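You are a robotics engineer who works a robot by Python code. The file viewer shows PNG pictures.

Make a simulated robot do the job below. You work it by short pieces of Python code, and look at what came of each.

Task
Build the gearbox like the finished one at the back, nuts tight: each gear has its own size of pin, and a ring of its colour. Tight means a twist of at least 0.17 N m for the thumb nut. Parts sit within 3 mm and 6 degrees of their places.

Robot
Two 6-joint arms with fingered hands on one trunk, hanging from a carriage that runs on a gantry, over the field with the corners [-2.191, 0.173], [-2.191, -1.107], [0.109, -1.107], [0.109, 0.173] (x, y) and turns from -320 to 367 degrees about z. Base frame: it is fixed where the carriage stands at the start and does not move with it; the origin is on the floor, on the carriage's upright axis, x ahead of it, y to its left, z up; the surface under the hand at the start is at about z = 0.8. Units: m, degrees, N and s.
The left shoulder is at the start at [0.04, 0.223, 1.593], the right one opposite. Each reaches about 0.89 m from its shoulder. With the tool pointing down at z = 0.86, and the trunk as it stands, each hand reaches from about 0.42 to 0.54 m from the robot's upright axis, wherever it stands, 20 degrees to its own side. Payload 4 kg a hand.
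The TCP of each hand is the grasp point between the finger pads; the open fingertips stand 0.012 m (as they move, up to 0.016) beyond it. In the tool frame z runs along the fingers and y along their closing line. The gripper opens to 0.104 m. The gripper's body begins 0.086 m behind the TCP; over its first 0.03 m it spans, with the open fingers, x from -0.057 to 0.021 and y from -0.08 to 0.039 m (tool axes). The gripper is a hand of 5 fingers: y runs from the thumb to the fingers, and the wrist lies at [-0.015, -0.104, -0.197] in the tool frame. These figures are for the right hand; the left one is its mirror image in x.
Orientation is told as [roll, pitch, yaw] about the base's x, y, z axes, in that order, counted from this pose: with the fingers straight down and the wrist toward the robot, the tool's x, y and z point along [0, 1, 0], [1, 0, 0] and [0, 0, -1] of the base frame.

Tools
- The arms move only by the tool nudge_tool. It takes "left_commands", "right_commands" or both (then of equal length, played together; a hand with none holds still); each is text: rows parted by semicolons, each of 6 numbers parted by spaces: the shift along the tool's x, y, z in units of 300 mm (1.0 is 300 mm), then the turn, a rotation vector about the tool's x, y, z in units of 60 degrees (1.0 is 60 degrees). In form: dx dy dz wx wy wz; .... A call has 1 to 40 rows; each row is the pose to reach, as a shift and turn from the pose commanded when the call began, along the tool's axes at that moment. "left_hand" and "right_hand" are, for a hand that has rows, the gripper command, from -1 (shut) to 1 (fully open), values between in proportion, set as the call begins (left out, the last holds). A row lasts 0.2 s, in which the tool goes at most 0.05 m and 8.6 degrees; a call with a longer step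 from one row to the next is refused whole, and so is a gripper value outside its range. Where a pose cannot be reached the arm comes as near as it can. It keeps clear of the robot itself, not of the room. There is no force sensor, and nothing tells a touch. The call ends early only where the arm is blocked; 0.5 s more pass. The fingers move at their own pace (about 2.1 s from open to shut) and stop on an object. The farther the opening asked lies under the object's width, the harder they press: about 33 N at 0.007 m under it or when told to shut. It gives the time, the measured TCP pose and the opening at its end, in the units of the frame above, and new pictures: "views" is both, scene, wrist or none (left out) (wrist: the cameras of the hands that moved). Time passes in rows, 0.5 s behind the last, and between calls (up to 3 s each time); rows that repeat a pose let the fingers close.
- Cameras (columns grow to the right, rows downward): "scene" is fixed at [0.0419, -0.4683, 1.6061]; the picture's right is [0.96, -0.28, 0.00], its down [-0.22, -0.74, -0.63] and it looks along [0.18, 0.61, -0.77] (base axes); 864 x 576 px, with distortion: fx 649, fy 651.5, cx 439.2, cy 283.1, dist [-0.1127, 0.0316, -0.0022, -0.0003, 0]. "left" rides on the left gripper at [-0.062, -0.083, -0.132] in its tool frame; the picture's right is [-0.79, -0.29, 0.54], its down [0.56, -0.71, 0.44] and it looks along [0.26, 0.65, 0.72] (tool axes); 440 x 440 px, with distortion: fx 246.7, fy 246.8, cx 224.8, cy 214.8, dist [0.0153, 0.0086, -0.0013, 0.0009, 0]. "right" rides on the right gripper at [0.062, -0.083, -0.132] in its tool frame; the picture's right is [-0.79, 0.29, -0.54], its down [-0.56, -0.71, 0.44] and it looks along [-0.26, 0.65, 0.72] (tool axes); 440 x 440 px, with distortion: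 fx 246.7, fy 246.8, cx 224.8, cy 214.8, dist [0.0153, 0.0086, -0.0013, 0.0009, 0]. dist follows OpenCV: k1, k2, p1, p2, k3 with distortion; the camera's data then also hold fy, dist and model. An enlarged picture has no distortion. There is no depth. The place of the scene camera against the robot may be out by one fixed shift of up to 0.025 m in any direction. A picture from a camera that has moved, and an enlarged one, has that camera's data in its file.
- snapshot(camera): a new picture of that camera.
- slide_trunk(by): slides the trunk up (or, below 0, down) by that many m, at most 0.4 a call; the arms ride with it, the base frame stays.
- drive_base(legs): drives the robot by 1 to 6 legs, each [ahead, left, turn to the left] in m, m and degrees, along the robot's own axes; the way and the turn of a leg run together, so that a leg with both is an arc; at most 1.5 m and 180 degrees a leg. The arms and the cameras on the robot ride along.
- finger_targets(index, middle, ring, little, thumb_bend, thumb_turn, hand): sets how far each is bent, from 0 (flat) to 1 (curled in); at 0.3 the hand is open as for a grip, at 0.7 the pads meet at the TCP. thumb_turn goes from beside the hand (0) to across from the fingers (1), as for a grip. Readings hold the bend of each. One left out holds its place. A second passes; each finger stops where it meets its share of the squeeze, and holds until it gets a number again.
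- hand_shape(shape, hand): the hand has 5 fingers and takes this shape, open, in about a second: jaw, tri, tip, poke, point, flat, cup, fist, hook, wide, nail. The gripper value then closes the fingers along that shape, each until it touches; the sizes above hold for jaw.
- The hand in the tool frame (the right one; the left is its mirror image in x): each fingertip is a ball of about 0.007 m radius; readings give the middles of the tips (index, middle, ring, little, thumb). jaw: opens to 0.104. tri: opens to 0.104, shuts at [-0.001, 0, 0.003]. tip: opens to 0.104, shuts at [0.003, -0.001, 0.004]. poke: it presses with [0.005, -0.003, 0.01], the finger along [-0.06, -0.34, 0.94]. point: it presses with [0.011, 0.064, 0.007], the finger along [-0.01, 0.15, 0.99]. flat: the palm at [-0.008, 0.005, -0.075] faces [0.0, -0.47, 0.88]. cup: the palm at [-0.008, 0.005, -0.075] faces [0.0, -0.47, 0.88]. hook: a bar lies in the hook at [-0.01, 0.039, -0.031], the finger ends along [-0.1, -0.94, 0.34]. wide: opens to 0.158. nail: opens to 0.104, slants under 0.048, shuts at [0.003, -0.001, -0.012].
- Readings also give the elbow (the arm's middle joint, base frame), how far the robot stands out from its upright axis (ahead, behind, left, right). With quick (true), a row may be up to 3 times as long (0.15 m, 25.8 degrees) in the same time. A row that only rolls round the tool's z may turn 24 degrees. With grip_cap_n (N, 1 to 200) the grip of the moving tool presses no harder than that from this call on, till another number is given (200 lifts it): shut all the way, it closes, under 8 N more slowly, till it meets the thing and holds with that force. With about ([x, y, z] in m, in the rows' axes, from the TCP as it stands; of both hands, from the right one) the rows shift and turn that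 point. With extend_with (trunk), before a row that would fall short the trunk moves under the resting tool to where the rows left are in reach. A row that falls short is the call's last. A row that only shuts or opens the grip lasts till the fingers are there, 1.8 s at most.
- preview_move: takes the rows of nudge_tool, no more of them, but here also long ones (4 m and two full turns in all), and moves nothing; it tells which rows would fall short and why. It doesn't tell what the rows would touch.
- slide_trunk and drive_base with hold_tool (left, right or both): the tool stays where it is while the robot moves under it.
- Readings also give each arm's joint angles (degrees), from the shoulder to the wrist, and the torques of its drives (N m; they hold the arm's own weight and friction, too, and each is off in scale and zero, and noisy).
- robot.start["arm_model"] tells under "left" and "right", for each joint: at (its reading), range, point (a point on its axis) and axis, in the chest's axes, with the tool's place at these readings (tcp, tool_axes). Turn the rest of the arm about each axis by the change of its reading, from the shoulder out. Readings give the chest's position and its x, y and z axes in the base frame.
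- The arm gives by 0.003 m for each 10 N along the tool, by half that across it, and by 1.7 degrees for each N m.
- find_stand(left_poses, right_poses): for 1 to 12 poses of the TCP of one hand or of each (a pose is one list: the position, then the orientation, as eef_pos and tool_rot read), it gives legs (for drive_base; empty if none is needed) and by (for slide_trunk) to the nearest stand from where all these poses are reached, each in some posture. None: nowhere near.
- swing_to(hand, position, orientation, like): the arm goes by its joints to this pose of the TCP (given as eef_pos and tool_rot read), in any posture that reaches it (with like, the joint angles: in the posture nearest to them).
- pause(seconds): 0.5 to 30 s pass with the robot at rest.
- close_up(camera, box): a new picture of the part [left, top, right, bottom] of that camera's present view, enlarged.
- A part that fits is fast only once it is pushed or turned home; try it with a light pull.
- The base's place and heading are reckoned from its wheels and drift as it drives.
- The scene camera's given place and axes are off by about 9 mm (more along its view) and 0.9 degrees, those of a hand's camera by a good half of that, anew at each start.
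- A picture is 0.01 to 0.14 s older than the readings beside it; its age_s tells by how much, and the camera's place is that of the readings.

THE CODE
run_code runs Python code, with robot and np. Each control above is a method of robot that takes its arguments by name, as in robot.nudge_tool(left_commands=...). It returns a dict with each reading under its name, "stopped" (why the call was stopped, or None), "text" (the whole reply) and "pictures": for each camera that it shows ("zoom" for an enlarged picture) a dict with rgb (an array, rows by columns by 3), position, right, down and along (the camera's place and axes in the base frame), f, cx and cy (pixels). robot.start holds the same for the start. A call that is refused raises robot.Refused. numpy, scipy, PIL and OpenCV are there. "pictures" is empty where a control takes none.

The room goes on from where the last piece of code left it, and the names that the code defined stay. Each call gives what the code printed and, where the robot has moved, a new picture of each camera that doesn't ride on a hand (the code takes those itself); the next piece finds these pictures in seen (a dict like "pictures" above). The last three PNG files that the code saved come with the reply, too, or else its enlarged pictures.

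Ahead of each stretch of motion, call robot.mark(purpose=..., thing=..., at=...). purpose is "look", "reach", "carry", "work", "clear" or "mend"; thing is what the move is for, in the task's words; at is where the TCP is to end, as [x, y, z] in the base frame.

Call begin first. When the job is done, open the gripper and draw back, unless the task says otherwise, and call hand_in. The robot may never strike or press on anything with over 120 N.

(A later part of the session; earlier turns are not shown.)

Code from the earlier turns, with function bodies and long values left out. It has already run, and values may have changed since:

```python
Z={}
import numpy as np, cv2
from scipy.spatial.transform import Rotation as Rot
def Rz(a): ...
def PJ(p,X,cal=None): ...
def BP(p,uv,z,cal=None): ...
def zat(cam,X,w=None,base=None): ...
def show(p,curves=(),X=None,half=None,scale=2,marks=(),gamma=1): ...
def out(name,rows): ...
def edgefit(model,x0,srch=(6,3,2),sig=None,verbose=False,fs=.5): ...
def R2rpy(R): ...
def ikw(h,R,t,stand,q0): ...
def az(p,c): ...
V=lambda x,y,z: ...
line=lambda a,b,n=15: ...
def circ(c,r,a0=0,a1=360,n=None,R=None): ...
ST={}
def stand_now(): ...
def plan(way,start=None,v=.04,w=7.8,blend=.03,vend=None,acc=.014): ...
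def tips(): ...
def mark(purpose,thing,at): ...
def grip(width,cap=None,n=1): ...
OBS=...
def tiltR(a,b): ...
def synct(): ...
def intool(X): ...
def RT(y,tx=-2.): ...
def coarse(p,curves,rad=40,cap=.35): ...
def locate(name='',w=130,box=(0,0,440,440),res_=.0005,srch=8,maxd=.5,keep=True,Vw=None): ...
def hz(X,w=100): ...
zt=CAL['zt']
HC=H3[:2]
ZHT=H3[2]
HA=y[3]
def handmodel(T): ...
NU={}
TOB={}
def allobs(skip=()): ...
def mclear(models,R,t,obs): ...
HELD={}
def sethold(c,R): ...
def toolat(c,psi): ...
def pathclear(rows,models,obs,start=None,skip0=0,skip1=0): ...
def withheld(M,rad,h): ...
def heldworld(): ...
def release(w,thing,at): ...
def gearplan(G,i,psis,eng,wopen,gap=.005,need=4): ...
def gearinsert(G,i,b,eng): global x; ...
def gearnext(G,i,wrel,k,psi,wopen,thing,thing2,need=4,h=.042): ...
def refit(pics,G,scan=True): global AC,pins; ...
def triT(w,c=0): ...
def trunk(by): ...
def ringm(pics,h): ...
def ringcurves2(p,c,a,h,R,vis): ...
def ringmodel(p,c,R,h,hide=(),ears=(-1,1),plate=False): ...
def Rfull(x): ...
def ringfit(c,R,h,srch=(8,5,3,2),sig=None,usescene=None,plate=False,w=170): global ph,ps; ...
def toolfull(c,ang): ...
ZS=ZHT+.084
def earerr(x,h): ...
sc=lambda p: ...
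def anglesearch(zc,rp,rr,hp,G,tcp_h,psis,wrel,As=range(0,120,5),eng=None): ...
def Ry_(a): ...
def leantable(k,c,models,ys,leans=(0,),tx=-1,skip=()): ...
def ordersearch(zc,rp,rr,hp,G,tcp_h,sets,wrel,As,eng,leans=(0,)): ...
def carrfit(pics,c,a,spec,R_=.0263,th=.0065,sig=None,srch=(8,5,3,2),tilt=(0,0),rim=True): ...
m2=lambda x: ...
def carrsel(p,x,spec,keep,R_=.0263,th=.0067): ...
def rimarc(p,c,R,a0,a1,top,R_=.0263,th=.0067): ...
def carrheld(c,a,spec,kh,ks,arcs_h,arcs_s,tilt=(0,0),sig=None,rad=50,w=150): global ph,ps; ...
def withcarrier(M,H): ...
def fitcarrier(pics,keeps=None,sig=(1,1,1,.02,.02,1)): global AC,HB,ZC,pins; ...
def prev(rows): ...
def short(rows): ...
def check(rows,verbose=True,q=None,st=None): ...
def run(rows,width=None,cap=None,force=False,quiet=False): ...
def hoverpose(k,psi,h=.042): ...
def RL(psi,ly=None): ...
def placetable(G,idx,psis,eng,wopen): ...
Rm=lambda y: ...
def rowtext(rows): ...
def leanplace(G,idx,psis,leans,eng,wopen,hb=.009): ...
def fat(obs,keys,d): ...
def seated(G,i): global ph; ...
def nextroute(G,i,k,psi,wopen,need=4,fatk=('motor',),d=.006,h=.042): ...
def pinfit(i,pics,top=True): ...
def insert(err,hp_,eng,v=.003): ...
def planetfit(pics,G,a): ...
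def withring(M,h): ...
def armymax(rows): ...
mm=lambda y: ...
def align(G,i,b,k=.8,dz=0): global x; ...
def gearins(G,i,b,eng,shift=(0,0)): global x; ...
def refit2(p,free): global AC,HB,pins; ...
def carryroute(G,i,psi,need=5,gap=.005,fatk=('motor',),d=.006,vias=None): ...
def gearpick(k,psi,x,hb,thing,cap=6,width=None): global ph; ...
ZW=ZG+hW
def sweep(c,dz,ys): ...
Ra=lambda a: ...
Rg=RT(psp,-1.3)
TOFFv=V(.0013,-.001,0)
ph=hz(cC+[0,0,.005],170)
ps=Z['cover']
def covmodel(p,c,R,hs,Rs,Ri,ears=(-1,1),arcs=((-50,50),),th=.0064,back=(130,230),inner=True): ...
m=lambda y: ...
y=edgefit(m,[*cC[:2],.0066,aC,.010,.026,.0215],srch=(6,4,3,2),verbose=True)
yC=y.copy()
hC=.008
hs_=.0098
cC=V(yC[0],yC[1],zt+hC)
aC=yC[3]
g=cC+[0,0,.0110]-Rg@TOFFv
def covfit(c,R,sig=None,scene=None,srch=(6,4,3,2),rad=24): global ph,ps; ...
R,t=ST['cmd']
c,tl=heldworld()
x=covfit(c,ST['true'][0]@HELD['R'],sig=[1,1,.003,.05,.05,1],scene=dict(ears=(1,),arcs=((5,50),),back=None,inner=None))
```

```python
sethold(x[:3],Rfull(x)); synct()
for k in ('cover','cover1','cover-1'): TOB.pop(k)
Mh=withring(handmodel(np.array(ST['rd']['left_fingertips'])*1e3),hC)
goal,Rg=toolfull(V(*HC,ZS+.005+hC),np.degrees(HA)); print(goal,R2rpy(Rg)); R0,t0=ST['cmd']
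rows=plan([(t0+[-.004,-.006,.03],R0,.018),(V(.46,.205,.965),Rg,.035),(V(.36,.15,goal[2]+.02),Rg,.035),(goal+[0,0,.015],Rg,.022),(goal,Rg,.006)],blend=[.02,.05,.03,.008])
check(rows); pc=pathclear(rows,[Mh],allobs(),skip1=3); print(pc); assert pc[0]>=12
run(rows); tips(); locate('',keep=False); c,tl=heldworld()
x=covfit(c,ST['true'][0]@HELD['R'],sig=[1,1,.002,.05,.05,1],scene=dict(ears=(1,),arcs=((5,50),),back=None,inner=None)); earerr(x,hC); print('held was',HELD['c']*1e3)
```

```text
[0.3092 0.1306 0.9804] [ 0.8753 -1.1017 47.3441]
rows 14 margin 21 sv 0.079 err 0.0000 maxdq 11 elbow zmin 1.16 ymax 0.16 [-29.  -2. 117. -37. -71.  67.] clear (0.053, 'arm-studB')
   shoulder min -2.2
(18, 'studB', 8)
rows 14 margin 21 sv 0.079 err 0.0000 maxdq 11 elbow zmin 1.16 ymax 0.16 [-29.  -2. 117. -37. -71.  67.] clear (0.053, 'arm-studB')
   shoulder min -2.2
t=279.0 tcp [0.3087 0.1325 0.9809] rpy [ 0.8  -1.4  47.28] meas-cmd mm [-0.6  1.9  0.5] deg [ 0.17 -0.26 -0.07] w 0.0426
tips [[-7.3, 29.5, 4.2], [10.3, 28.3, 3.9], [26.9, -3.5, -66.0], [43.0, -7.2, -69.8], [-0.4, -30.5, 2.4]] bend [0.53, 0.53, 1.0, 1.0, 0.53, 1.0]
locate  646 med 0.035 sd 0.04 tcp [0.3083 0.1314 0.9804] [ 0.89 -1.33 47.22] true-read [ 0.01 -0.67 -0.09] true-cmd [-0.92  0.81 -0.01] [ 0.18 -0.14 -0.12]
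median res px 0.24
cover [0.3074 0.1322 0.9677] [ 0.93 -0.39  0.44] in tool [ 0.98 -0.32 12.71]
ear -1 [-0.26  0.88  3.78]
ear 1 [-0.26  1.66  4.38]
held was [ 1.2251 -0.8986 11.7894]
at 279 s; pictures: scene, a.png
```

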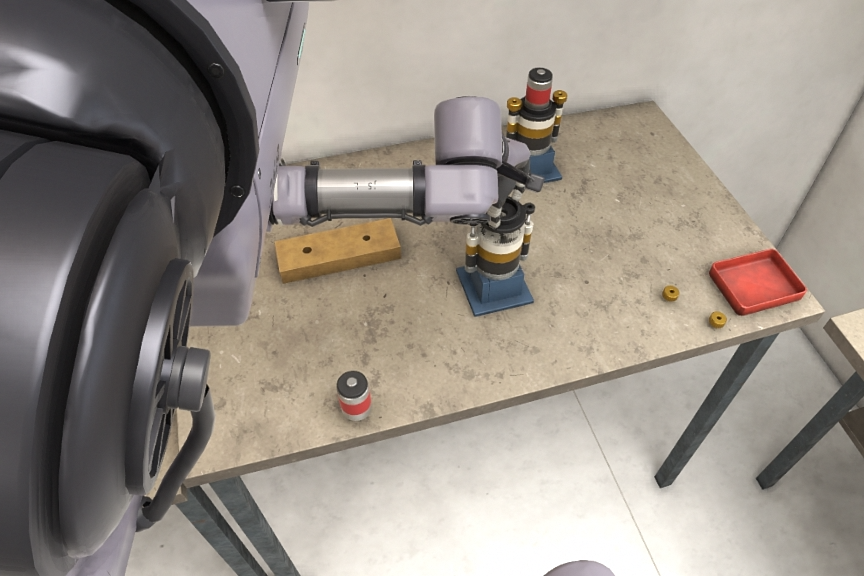

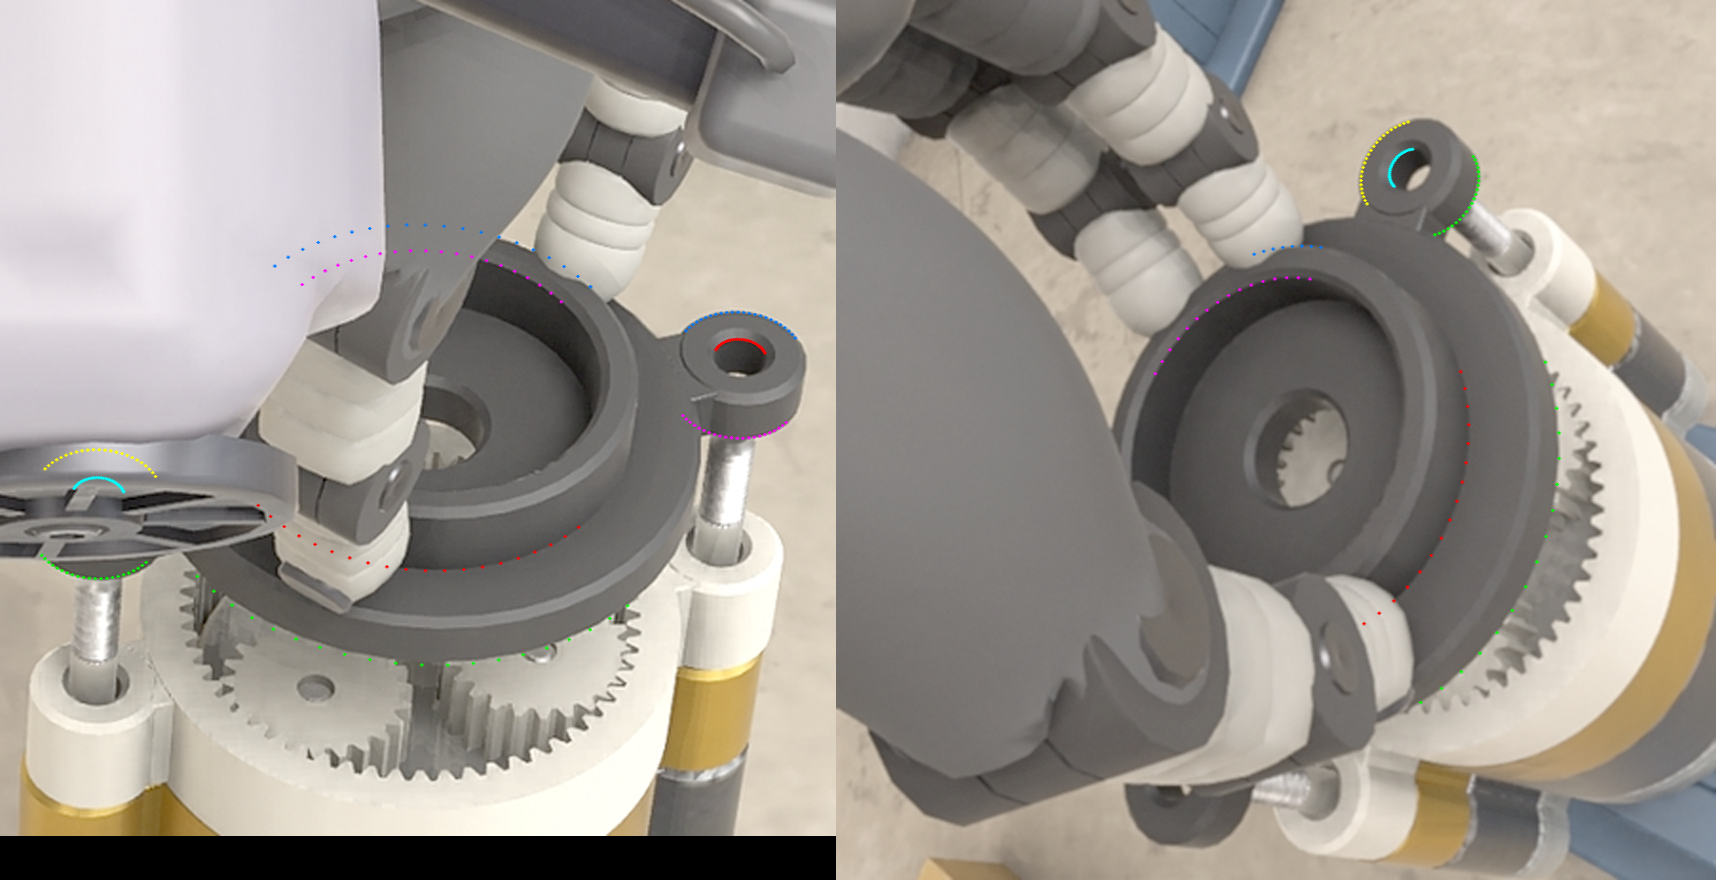

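```python
sethold(x[:3],Rfull(x)); synct(); R,t=ST['cmd']; d=V(.0003,-.0012,0); R2=Rz(np.radians(-.5))@R
g=t+d+[0,0,ZW+hC-x[2]-.0003]
rows=plan([(t+d-[0,0,.0012],R2,.002),(t+d-[0,0,.009],R2,.003),(g+[0,0,.004],R2,.006),(g,R2,.003)],blend=.001); run(rows); tips()
locate('',keep=False); c,tl=heldworld(); x=covfit(c,ST['true'][0]@HELD['R'],sig=[1,1,.002,.05,.05,1],scene=dict(ears=(1,),arcs=((5,50),),back=None,inner=None)); print('plate top-ZHT',(x[2]-ZHT)*1e3,(x[:2]-HC)*1e3)
```

```text
rows 8 margin 21 sv 0.115 err 0.0000 maxdq 1 elbow zmin 1.18 ymax 0.08 [-29.  -2. 112. -38. -67.  70.] clear (0.092, 'wrist-studA')
   shoulder min -2.2
t=281.0 tcp [0.3102 0.1299 0.9538] rpy [ 0.9  -1.3  46.88] meas-cmd mm [ 1.6 -0.3 -0.4] deg [-0.01  0.03  0.16] w 0.0426
tips [[-7.3, 29.5, 4.2], [10.3, 28.3, 3.9], [26.9, -3.5, -66.0], [43.0, -7.2, -69.8], [-0.4, -30.5, 2.4]] bend [0.53, 0.53, 1.0, 1.0, 0.53, 1.0]
locate  716 med 0.037 sd 0.03 tcp [0.3087 0.1309 0.9542] [ 0.95 -1.3  46.71] true-read [-0.52  0.11 -0.23] true-cmd [0.08 0.69 0.01] [ 0.02  0.06 -0.01]
median res px 0.22
cover [0.3079 0.1317 0.9416] [ 0.85 -0.24  0.13] in tool [ 0.91 -0.25 12.65]
plate top-ZHT 69.9804147245543 [0.1542 0.6392]
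at 281 s; pictures: scene, a.png
```

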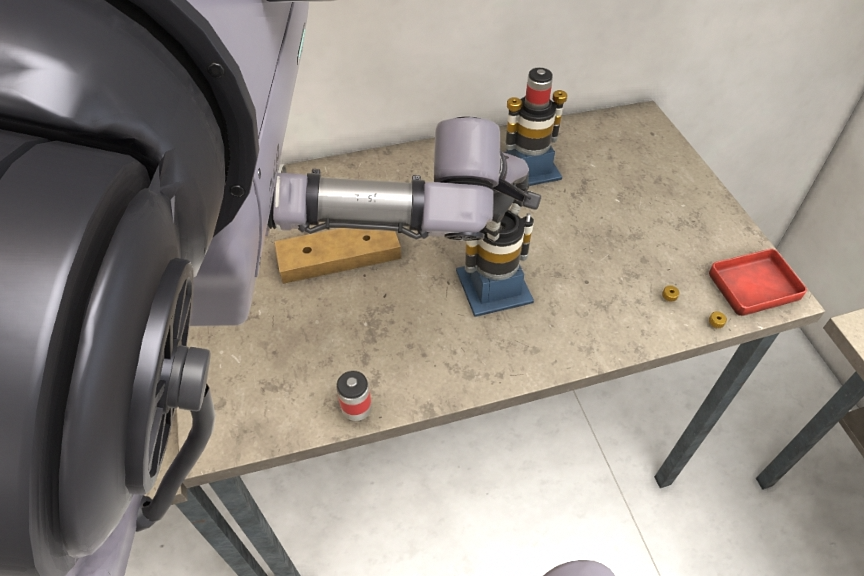

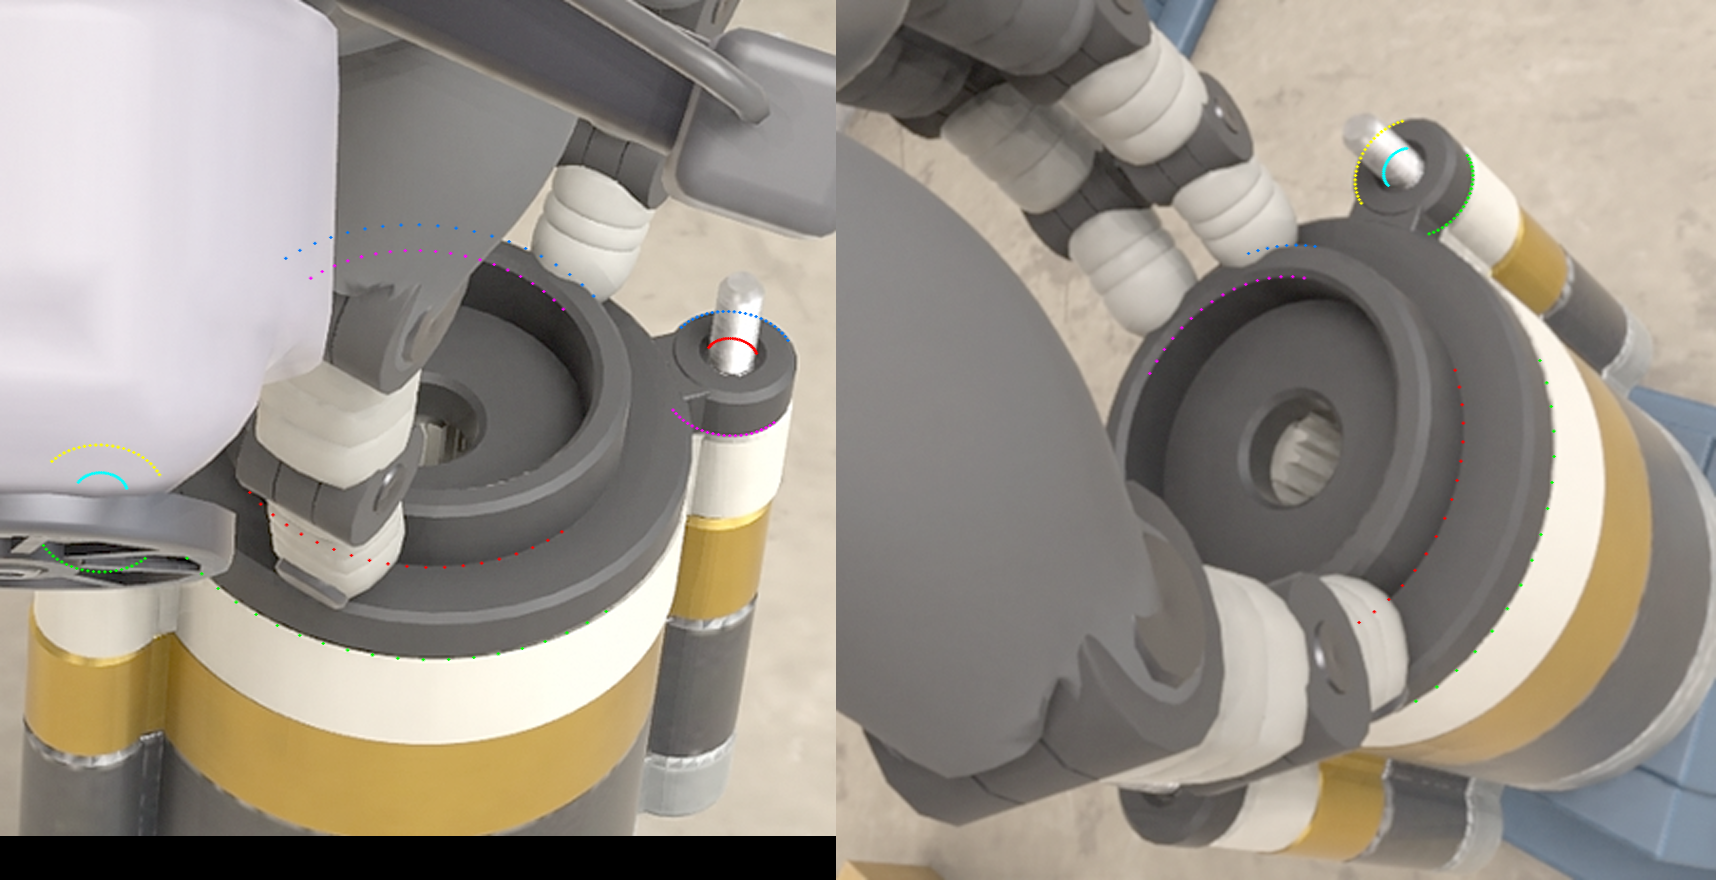

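```python
ZCV=ZHT+.0698; OBS['housing']=(HC,.035,ZCV); OBS['socket']=(HC,.026,ZCV+.010); OBS['earA']=(OBS['studA'][0],.008,ZCV); OBS['earB']=(OBS['studB'][0],.008,ZCV)
for n in ('n1','n2'):
  for dz in (0,-.04,-.08,-.11):
    s_=list(stand_now()); s_[3]+=dz; txt='%s dz %.2f:'%(n,dz)
    for psi in range(-40,81,20):
        R=RT(psi,-1.3); c=V(*NU[n][:2],zt+.018); q,e,mg,sv,P=ikw('left',R,c,s_,[10,10,50,-20,-45,60])
        if e>1e-4: continue
        w=check([(R,c)],False,q=q,st=s_); txt+=' %d:[s%d j%d el%d a%d]'%(psi,sv*1e3,q[1],q[2],w[6]*1e3)
    print(txt)
```

```text
n1 dz 0.00: -40:[s35 j10 el35 a73] -20:[s59 j6 el43 a62] 0:[s46 j2 el38 a74] 20:[s39 j0 el30 a98] 40:[s28 j-1 el17 a131]
n1 dz -0.04: -40:[s75 j10 el55 a52] -20:[s90 j6 el58 a50] 0:[s79 j2 el55 a63] 20:[s70 j0 el49 a84] 40:[s68 j-2 el40 a111] 60:[s45 j-4 el25 a145]
n1 dz -0.08: -40:[s98 j11 el67 a35] -20:[s111 j7 el70 a35] 0:[s102 j2 el67 a48] 20:[s93 j0 el62 a68] 40:[s92 j-3 el54 a94] 60:[s78 j-4 el42 a121] 80:[s42 j-5 el24 a157]
n1 dz -0.11: -40:[s111 j12 el74 a21] -20:[s123 j7 el76 a23] 0:[s115 j2 el74 a35] 20:[s106 j0 el69 a58] 40:[s105 j-3 el62 a82] 60:[s95 j-5 el51 a106] 80:[s68 j-5 el37 a133]
n2 dz 0.00:
n2 dz -0.04: -40:[s22 j4 el27 a120] -20:[s56 j0 el36 a114] 0:[s39 j-2 el30 a129] 20:[s28 j-4 el19 a154]
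n2 dz -0.08: -40:[s71 j4 el49 a88] -20:[s92 j0 el52 a90] 0:[s75 j-2 el48 a105] 20:[s65 j-5 el40 a128] 40:[s48 j-7 el27 a160]
n2 dz -0.11: -40:[s92 j4 el58 a69] -20:[s111 j0 el61 a73] 0:[s93 j-3 el57 a90] 20:[s83 j-6 el50 a113] 40:[s71 j-7 el39 a140] 60:[s33 j-8 el18 a181]
at 281 s; pictures: none, as the robot has not moved
```

```python
synct(); R0,t0=ST['cmd']; n1=NU['n1']; Rg=RT(-4,-1.3); TOFFn=V(.001,-.001,0); goal=V(n1[0],n1[1],zt+.048)-Rg@TOFFn
rows=plan([(t0+[0,0,.035],R0,.022),(V(.44,.085,.985),RT(22,-1.3),.04),(goal+[-.005,0,.03],Rg,.035),(goal,Rg,.012)],blend=[.015,.06,.025])
Mo=handmodel(triT(58)); obx={k:o for k,o in allobs().items() if k not in ('housing','socket')}
check(rows+[(Rg,goal-[0,0,.03])]); pc=pathclear(rows,[Mo],obx); print(pc); assert pc[0]>=8
release(.056,'cover',t0+[0,0,.035]); mark('reach','thumb nut',goal-[0,0,.03]); run(rows); tips(); locate('overN1',keep=True)
ph=hz(n1-[0,0,.008],80); ps=Z['n1']; pC=zat('scene',V(*HC,ZCV))
out('a.png',[[show(pC,covmodel(pC,V(*HC,ZCV),Rz(0),hs_,.026,.0213,th=hC),V(*HC,ZCV-.015),220,1.9,gamma=.7),show(ph,[circ(n1,.0125)],scale=2,gamma=.8)]])
```

```text
rows 14 margin 21 sv 0.052 err 0.0000 maxdq 13 elbow zmin 1.15 ymax 0.08 [ 20.   3.  40.  -9. -22.  17.] clear (0.072, 'arm-studB')
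   shoulder min -2.1
(12, 'earB', 0)
rows 1 margin 21 sv 0.117 err 0.0000 maxdq 0 elbow zmin 1.18 ymax 0.08 [-29.  -2. 112. -38. -67.  70.] clear (0.091, 'wrist-studA')
   shoulder min -1.7
t=282.5 tcp [0.3102 0.1298 0.954 ] rpy [ 0.8  -1.3  46.88] meas-cmd mm [ 1.5 -1.1 -0.2] deg [-0.11 -0.11  0.17] w 0.057
tips [[-8.4, 35.3, 3.9], [9.8, 35.0, 4.3], [26.2, -6.7, -56.6], [41.9, -10.1, -62.3], [0.1, -35.9, 3.6]] bend [0.48, 0.48, 0.95, 0.97, 0.48, 0.99]
rows 13 margin 21 sv 0.077 err 0.0000 maxdq 10 elbow zmin 1.15 ymax 0.08 [ 16.   3.  53.  -7. -31.  15.] clear (0.085, 'arm-studB')
   shoulder min -2.1
t=285.5 tcp [0.5747 0.0254 0.8498] rpy [-0.2  -1.5  -4.02] meas-cmd mm [ 1.6 -1.8  0.2] deg [-0.21 -0.19 -0.03] w 0.0565
tips [[-8.4, 35.3, 3.9], [10.4, 36.0, 3.8], [25.7, -7.2, -55.5], [41.9, -10.1, -62.3], [0.1, -35.9, 3.6]] bend [0.48, 0.48, 0.95, 0.96, 0.48, 0.99]
locate overN1 395 med 0.030 sd 0.05 tcp [0.5738 0.0254 0.8506] [-0.04 -1.54 -3.97] true-read [ 0.43 -0.02 -0.14] true-cmd [ 0.7  -1.78  0.98] [-0.06 -0.23  0.03]
at 286 s; pictures: scene, a.png
```

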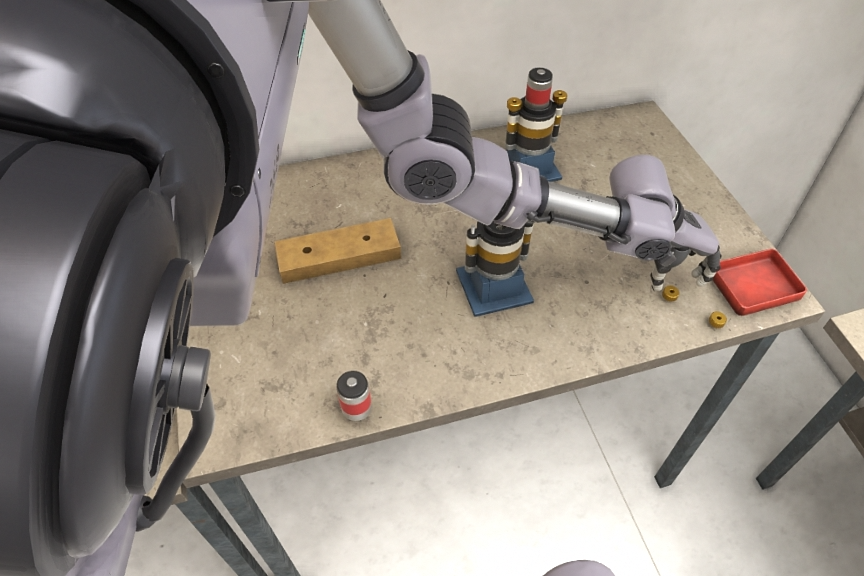

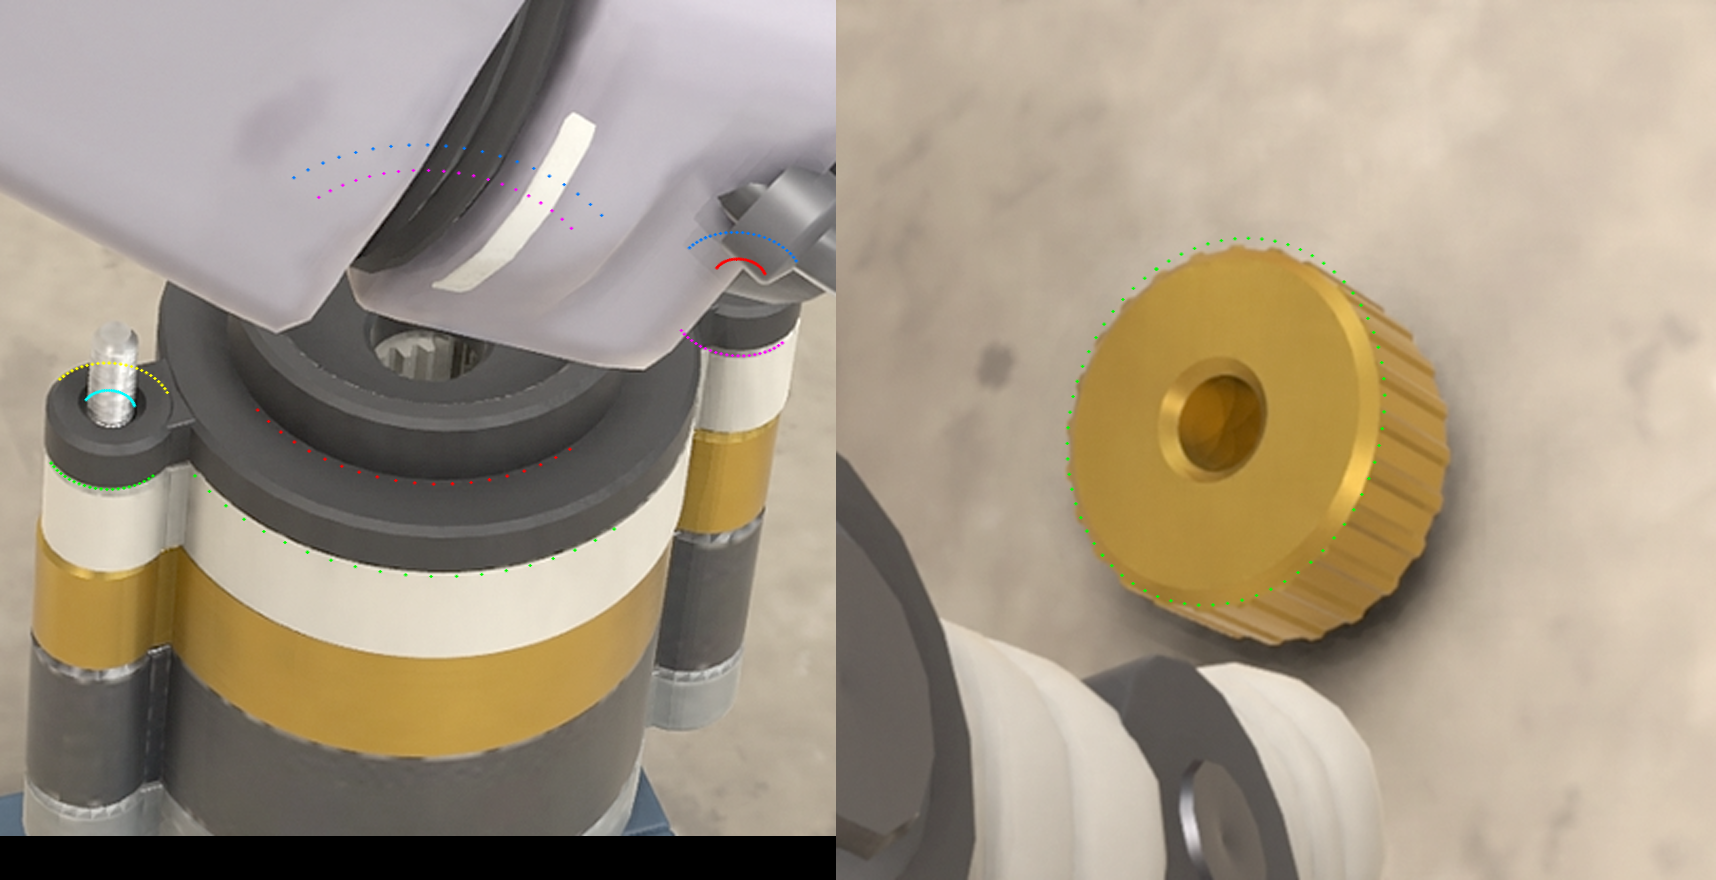

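```python
NP=dict(R=.0123,rb=.0033,hk=.0115)
def nutmodel(p,c,R,P=NP,back=(110,250),front=(-55,55),bore=(100,260),topfront=(-50,50)):
    A=p.setdefault('AfixN',round(az(p,c)/4)*4); zc=R[:,2]; L=[]
    if back: L+=[circ(c-zc*.001,P['R'],A+back[0],A+back[1],R=R)]
    if front: L+=[circ(c-zc*P['hk'],P['R'],A+front[0],A+front[1],R=R)]
    if bore: L+=[circ(c-zc*.001,P['rb'],A+bore[0],A+bore[1],R=R),circ(c,P['rb']+.001,A+bore[0],A+bore[1],R=R)]
    if topfront: L+=[circ(c,P['R']-.001,A+topfront[0],A+topfront[1],R=R)]
    return L
m=lambda y:[(p,q) for p in (ph,ps) for q in nutmodel(p,y[:3],np.eye(3),dict(R=y[3],rb=y[4],hk=y[5]))]
y=edgefit(m,[*n1,.0123,.0033,.0115],srch=(7,5,3,2),verbose=True); print(y[:2],(y[2]-zt)*1e3,y[3:]*1e3)
out('a.png',[[show(ps,[q for p,q in m(y) if p is ps],n1-[0,0,.006],110,4,gamma=.8),show(ph,[q for p,q in m(y) if p is ph],scale=2,gamma=.8)]])
pT=zat('scene',V(.68,.02,zt),200); out('b.png',[[show(pT,[line(V(.66,-.06,zt),V(.66,.1,zt),30),line(V(.66,-.06,zt+.025),V(.66,.1,zt+.025),30)],scale=1.2)]])
```

```text
median res px 0.16
[0.5738 0.0299] 17.607177360236538 [12.475   3.3582 11.142 ]
at 286 s; pictures: a.png, b.png
```

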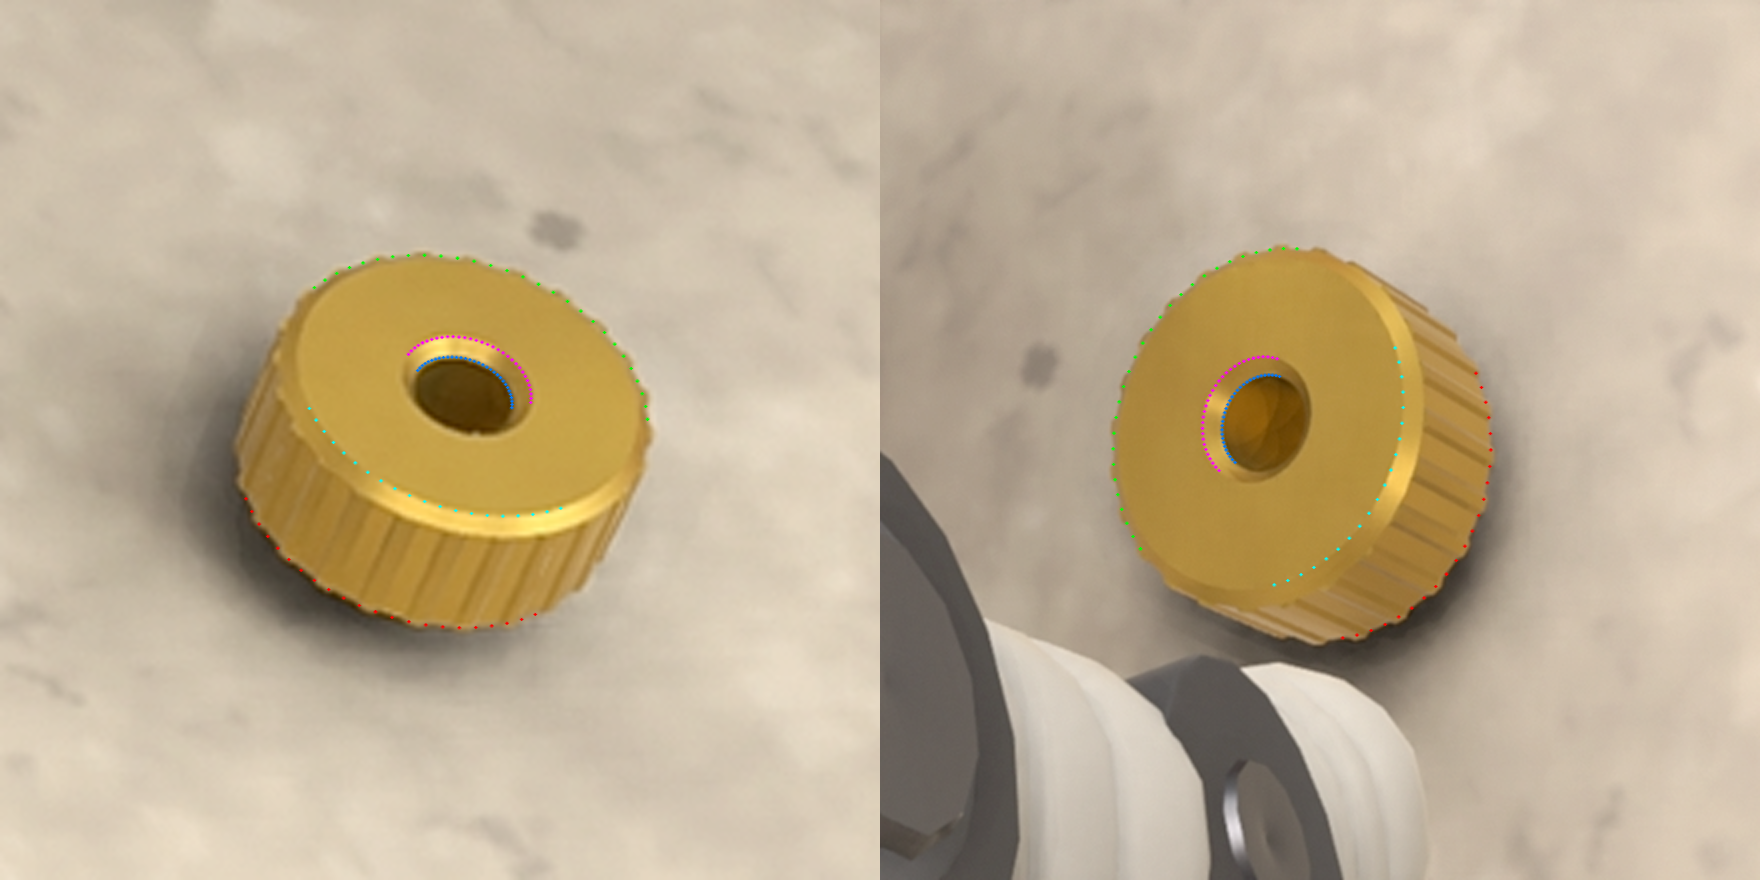

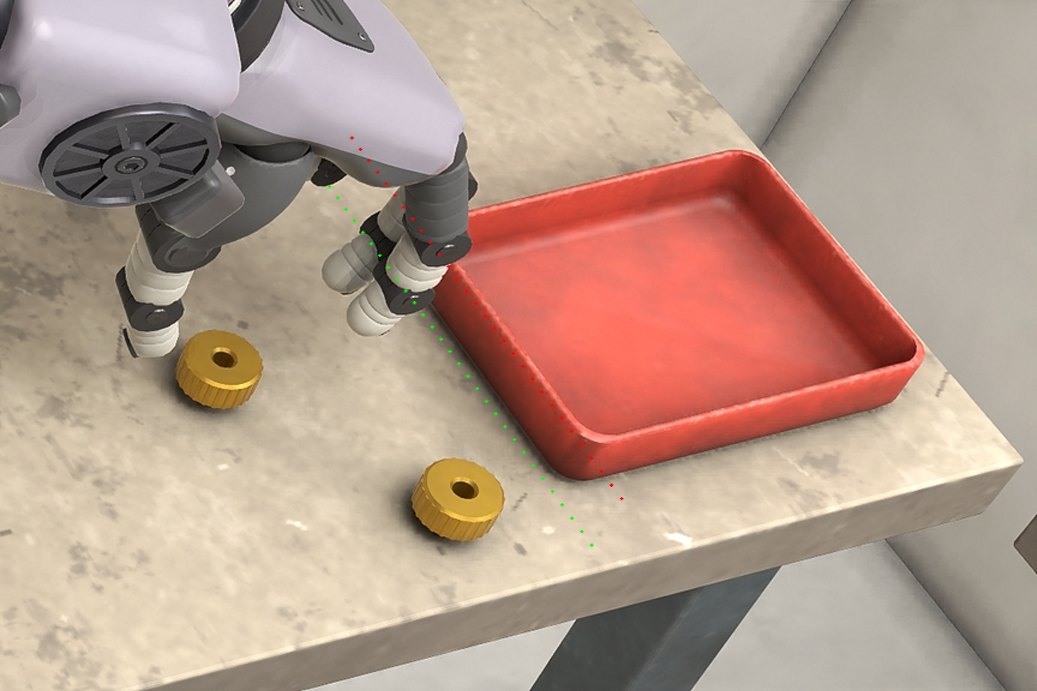

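```python
NP.update(R=y[3],rb=y[4],hk=y[5]); hN=y[2]-zt; n1=y[:3].copy()
for i,yy in enumerate(np.arange(-.027,.075,.008)): TOB['tray%d'%i]=(np.array([.671,yy]),.009,zt+.028)
synct(); g=n1+[0,0,-.0008]-Rg@TOFFn; print(mclear([handmodel(triT(40,-1))],Rg,g,allobs(('n1',))))
run(plan([(g+[0,0,.016],Rg,.006),(g,Rg,.008)],blend=.004),width=.034); tips(); locate('',keep=False); print('nut top in tool',intool(n1)*1e3)
def nutfit(c,R=np.eye(3),sig=(1,1,.0005,.03,.03),scene=None,rad=24,hand=None,srch=(6,4,3,2),name='a.png',extra=[]):
    global ph,ps
    ph=hz(c-[0,0,.006],80); ps=zat('scene',c-[0,0,.006]); hand=hand or dict(back=(185,225),front=(-20,55),topfront=(-35,60))
    def m(x):
        R_=tiltR(x[3],x[4]); return [(ph,q) for q in nutmodel(ph,x[:3],R_,**hand)]+([(ps,q) for q in nutmodel(ps,x[:3],R_,**scene)] if scene else [])
    x=np.r_[c,Rot.from_matrix(R).as_rotvec()[:2]]; x[:3]=BP(ph,PJ(ph,c)+coarse(ph,[q for p,q in m(x) if p is ph],rad),c[2])
    x=edgefit(m,x,srch=srch,sig=list(sig),verbose=True); print('nut',x[:3],np.round(np.degrees(x[3:]),2),'in tool',np.round(intool(x[:3])*1e3,2),'top-ZHT %.2f'%((x[2]-ZHT)*1e3))
    if name: out(name,[[show(ps,nutmodel(ps,x[:3],tiltR(x[3],x[4]))+extra,c-[0,0,.008],140,3,gamma=.8),show(ph,[q for p,q in m(x) if p is ph]+extra,scale=2,gamma=.8)]])
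    return x
grip(0,cap=10); tips(); locate('',keep=False); x=nutfit(n1,rad=40); print((x[:3]-n1)*1e3)
```

```text
(29, 'tray7')
rows 5 margin 26 sv 0.050 err 0.0000 maxdq 4 elbow zmin 1.18 ymax 0.05 [ 21.   3.  39.  -9. -22.  17.] clear (0.071, 'arm-studB')
   shoulder min 3.0
t=287.0 tcp [0.5747 0.0295 0.8186] rpy [-0.   -1.1  -3.92] meas-cmd mm [0.  0.7 0.2] deg [0.01 0.2  0.08] w 0.0338
tips [[-8.0, 24.0, 3.6], [10.3, 24.3, 4.3], [25.7, -7.2, -55.5], [41.9, -10.1, -62.3], [0.4, -25.7, 3.0]] bend [0.57, 0.57, 0.95, 0.96, 0.57, 1.0]
locate  277 med 0.038 sd 0.07 tcp [0.5738 0.0289 0.8186] [ 0.07 -1.11 -3.97] true-read [ 0.94 -1.12  0.12] true-cmd [-0.89  0.1   0.16] [0.08 0.19 0.04]
nut top in tool [ 0.9638 -0.094  -0.6207]
rows 1 margin 26 sv 0.050 err 0.0000 maxdq 0 elbow zmin 1.18 ymax 0.04 [ 21.   3.  39.  -9. -22.  17.] clear (0.071, 'arm-studB')
   shoulder min 3.1
t=288.5 tcp [0.5748 0.0294 0.8185] rpy [-0.   -1.1  -3.92] meas-cmd mm [0.1 0.6 0.1] deg [0.01 0.2  0.08] w 0.0166
tips [[-7.0, 15.5, 3.7], [10.0, 14.1, 4.0], [25.2, -6.8, -60.2], [42.0, -9.5, -65.3], [0.2, -16.6, 2.8]] bend [0.64, 0.64, 0.98, 0.99, 0.63, 1.0]
locate  285 med 0.046 sd 0.07 tcp [0.5735 0.0292 0.8183] [ 0.08 -1.15 -3.94] true-read [ 0.52 -0.71 -0.09] true-cmd [-1.21  0.39 -0.16] [0.09 0.14 0.06]
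median res px 0.14
nut [0.5733 0.0297 0.8195] [-0.02  0.54] in tool [ 0.54 -0.17 -1.2 ] top-ZHT -52.12
[-0.4359 -0.136   0.2615]
at 288 s; pictures: scene, a.png
```

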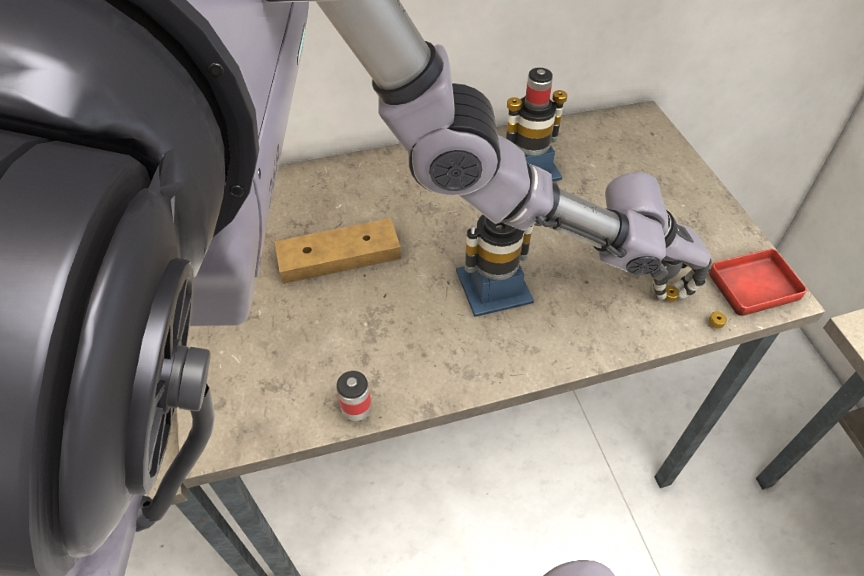

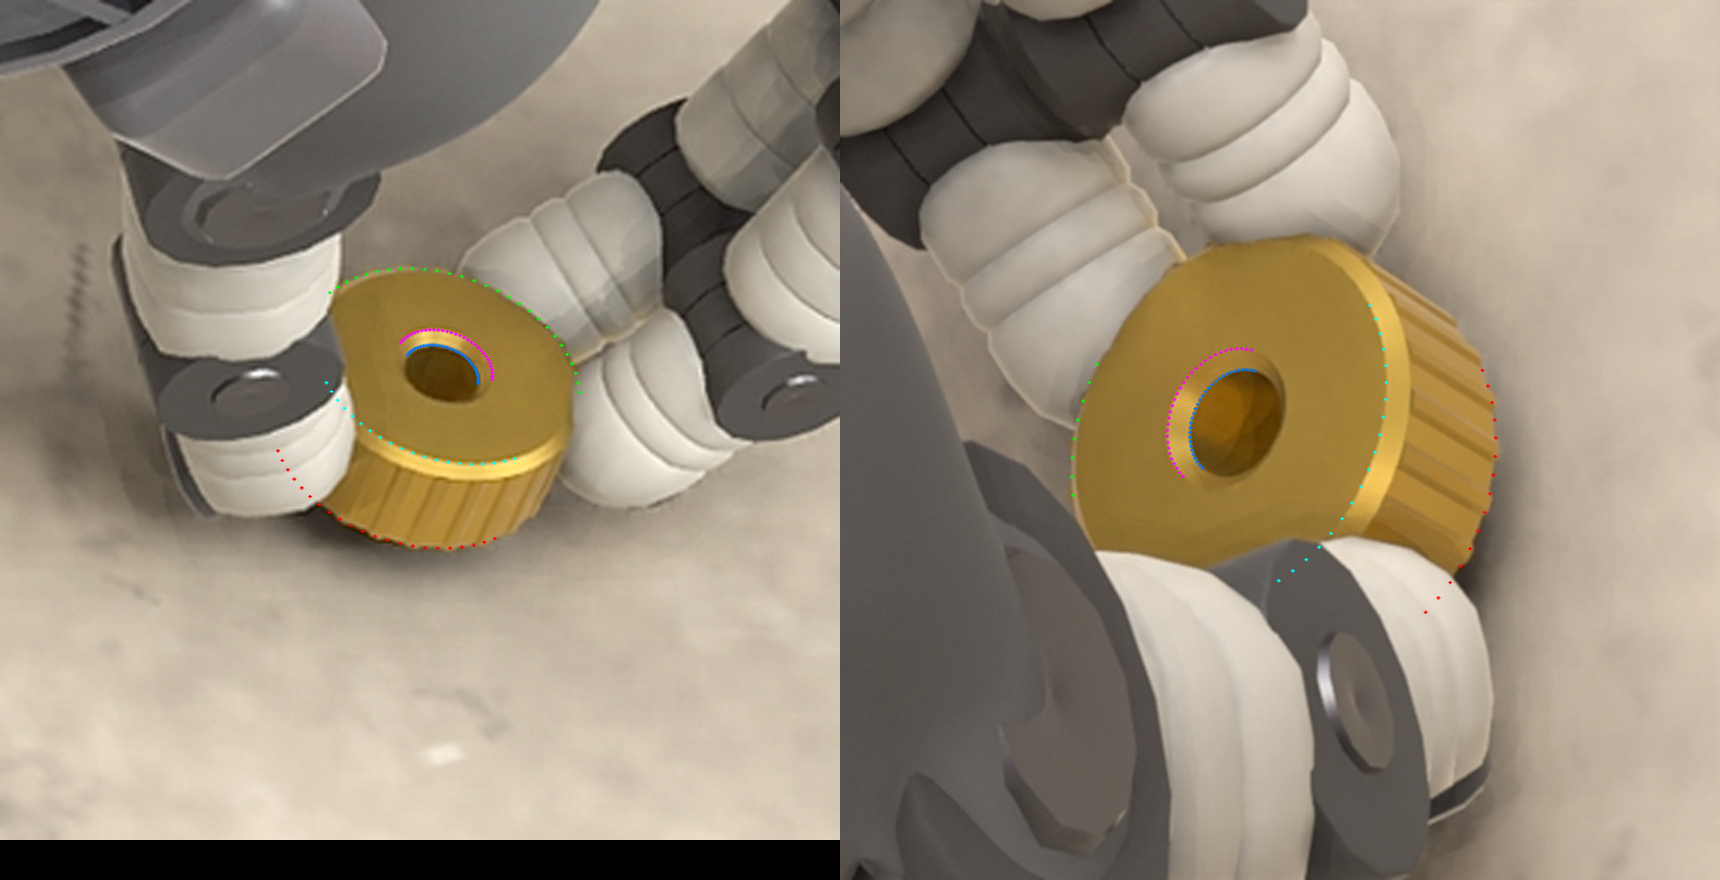

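```python
sethold(x[:3],tiltR(*x[3:5])); synct(); TOB.pop('n1')
SA=V(*HC,ZS)-.043*V(np.cos(HA),np.sin(HA),0); SB=V(*HC,ZS)+.043*V(np.cos(HA),np.sin(HA),0); print(SA,SB)
Mh=withheld(handmodel(np.array(ST['rd']['left_fingertips'])*1e3),.0125,hN); R0,t0=ST['cmd']; Rm=lambda y:toolat(V(0,0,0),y)[1]
for psq in (90,80,70):
    goal,Rg=toolat(SA+[0,0,.005+hN],psq)
    rows=plan([(t0+[-.004,0,.03],R0,.018),(V(.47,.08,.97),Rm(20),.04),(V(.33,.135,goal[2]+.022),Rm(psq-20),.04),(goal+[0,0,.015],Rg,.022),(goal,Rg,.006)],blend=[.02,.06,.03,.008])
    print(psq); check(rows); print(pathclear(rows,[Mh],allobs(),skip1=3),prev(rows)[:100])
```

```text
[0.2647 0.1311 0.9556] [0.3507 0.131  0.9556]
90
rows 19 margin 14 sv 0.061 err 0.0000 maxdq 13 elbow zmin 1.15 ymax 0.07 [-23.  -8. 112. -46. -96.  99.] clear (0.074, 'arm-studB')
   shoulder min -8.7
(20, 'studB', 10) every row is in reach
left fingertips at the last pose, as now bent (base frame): [[0.273, 0.147, 0.
80
rows 18 margin 14 sv 0.061 err 0.0000 maxdq 13 elbow zmin 1.15 ymax 0.07 [-26.  -9. 114. -47. -88.  92.] clear (0.074, 'arm-studB')
   shoulder min -9.1
(20, 'studB', 9) every row is in reach
left fingertips at the last pose, as now bent (base frame): [[0.276, 0.146, 0.
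70
rows 17 margin 14 sv 0.061 err 0.0000 maxdq 12 elbow zmin 1.15 ymax 0.08 [-30.  -9. 116. -46. -81.  85.] clear (0.074, 'arm-studB')
   shoulder min -8.9
(20, 'studB', 9) every row is in reach
left fingertips at the last pose, as now bent (base frame): [[0.278, 0.144, 0.
at 288 s; pictures: scene
```

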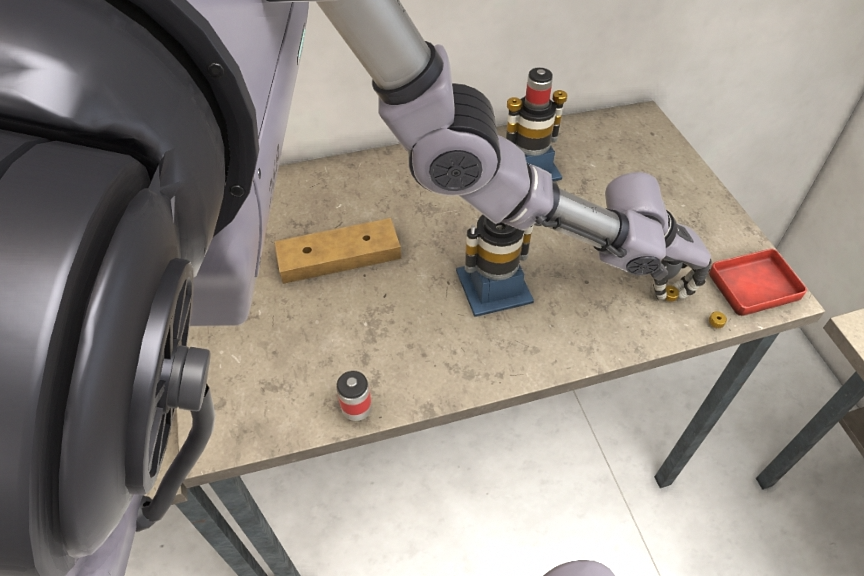

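```python
psq=90; goal,Rg=toolat(SA+[0,0,.005+hN],psq)
rows=plan([(t0+[-.004,0,.03],R0,.018),(V(.47,.08,.97),Rm(20),.04),(V(.33,.135,goal[2]+.022),Rm(psq-20),.04),(goal+[0,0,.015],Rg,.022),(goal,Rg,.006)],blend=[.02,.06,.03,.008])
mark('carry','thumb nut',goal-[0,0,.012]); run(rows); tips(); locate('',keep=False); c,tl=heldworld()
def studcurves(S): return [line(S+V(.003*np.cos(a),.003*np.sin(a),-.002),S+V(.003*np.cos(a),.003*np.sin(a),-.014),8) for a in np.radians(az(ST['view'][0],S)+np.array([-90,90]))]+[circ(V(S[0],S[1],ZCV),.0043)]
HF=dict(back=(185,225),front=(-10,55),topfront=(-25,60))
x=nutfit(c,tiltR(*tl),hand=HF,extra=studcurves(SA)); print('bottom-stud top',(x[:3]-tiltR(*x[3:5])@V(0,0,hN)-SA)*1e3)
```

```text
rows 19 margin 14 sv 0.061 err 0.0000 maxdq 13 elbow zmin 1.15 ymax 0.07 [-23.  -8. 112. -46. -96.  99.] clear (0.074, 'arm-studB')
   shoulder min -8.7
t=292.7 tcp [0.2672 0.1329 0.9761] rpy [ 0.   -1.7  89.68] meas-cmd mm [ 1.9  1.6 -0.9] deg [ 0.01 -0.14 -0.32] w 0.0161
tips [[-7.0, 15.5, 3.7], [10.0, 14.1, 4.0], [26.6, -5.8, -64.7], [43.5, -6.6, -70.5], [0.2, -16.6, 2.8]] bend [0.64, 0.64, 1.0, 1.0, 0.63, 1.0]
locate  778 med 0.028 sd 0.03 tcp [0.2658 0.1326 0.9764] [-0.01 -1.64 89.67] true-read [-0.72  0.51  0.  ] true-cmd [ 0.52  1.26 -0.57] [-0.05 -0.15 -0.34]
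median res px 0.16
nut [0.2653 0.1324 0.9773] [-0.14 -0.04] in tool [ 0.45 -0.19 -0.84] top-ZHT 105.68
bottom-stud top [0.6178 1.2106 4.0701]
at 293 s; pictures: scene, a.png
```

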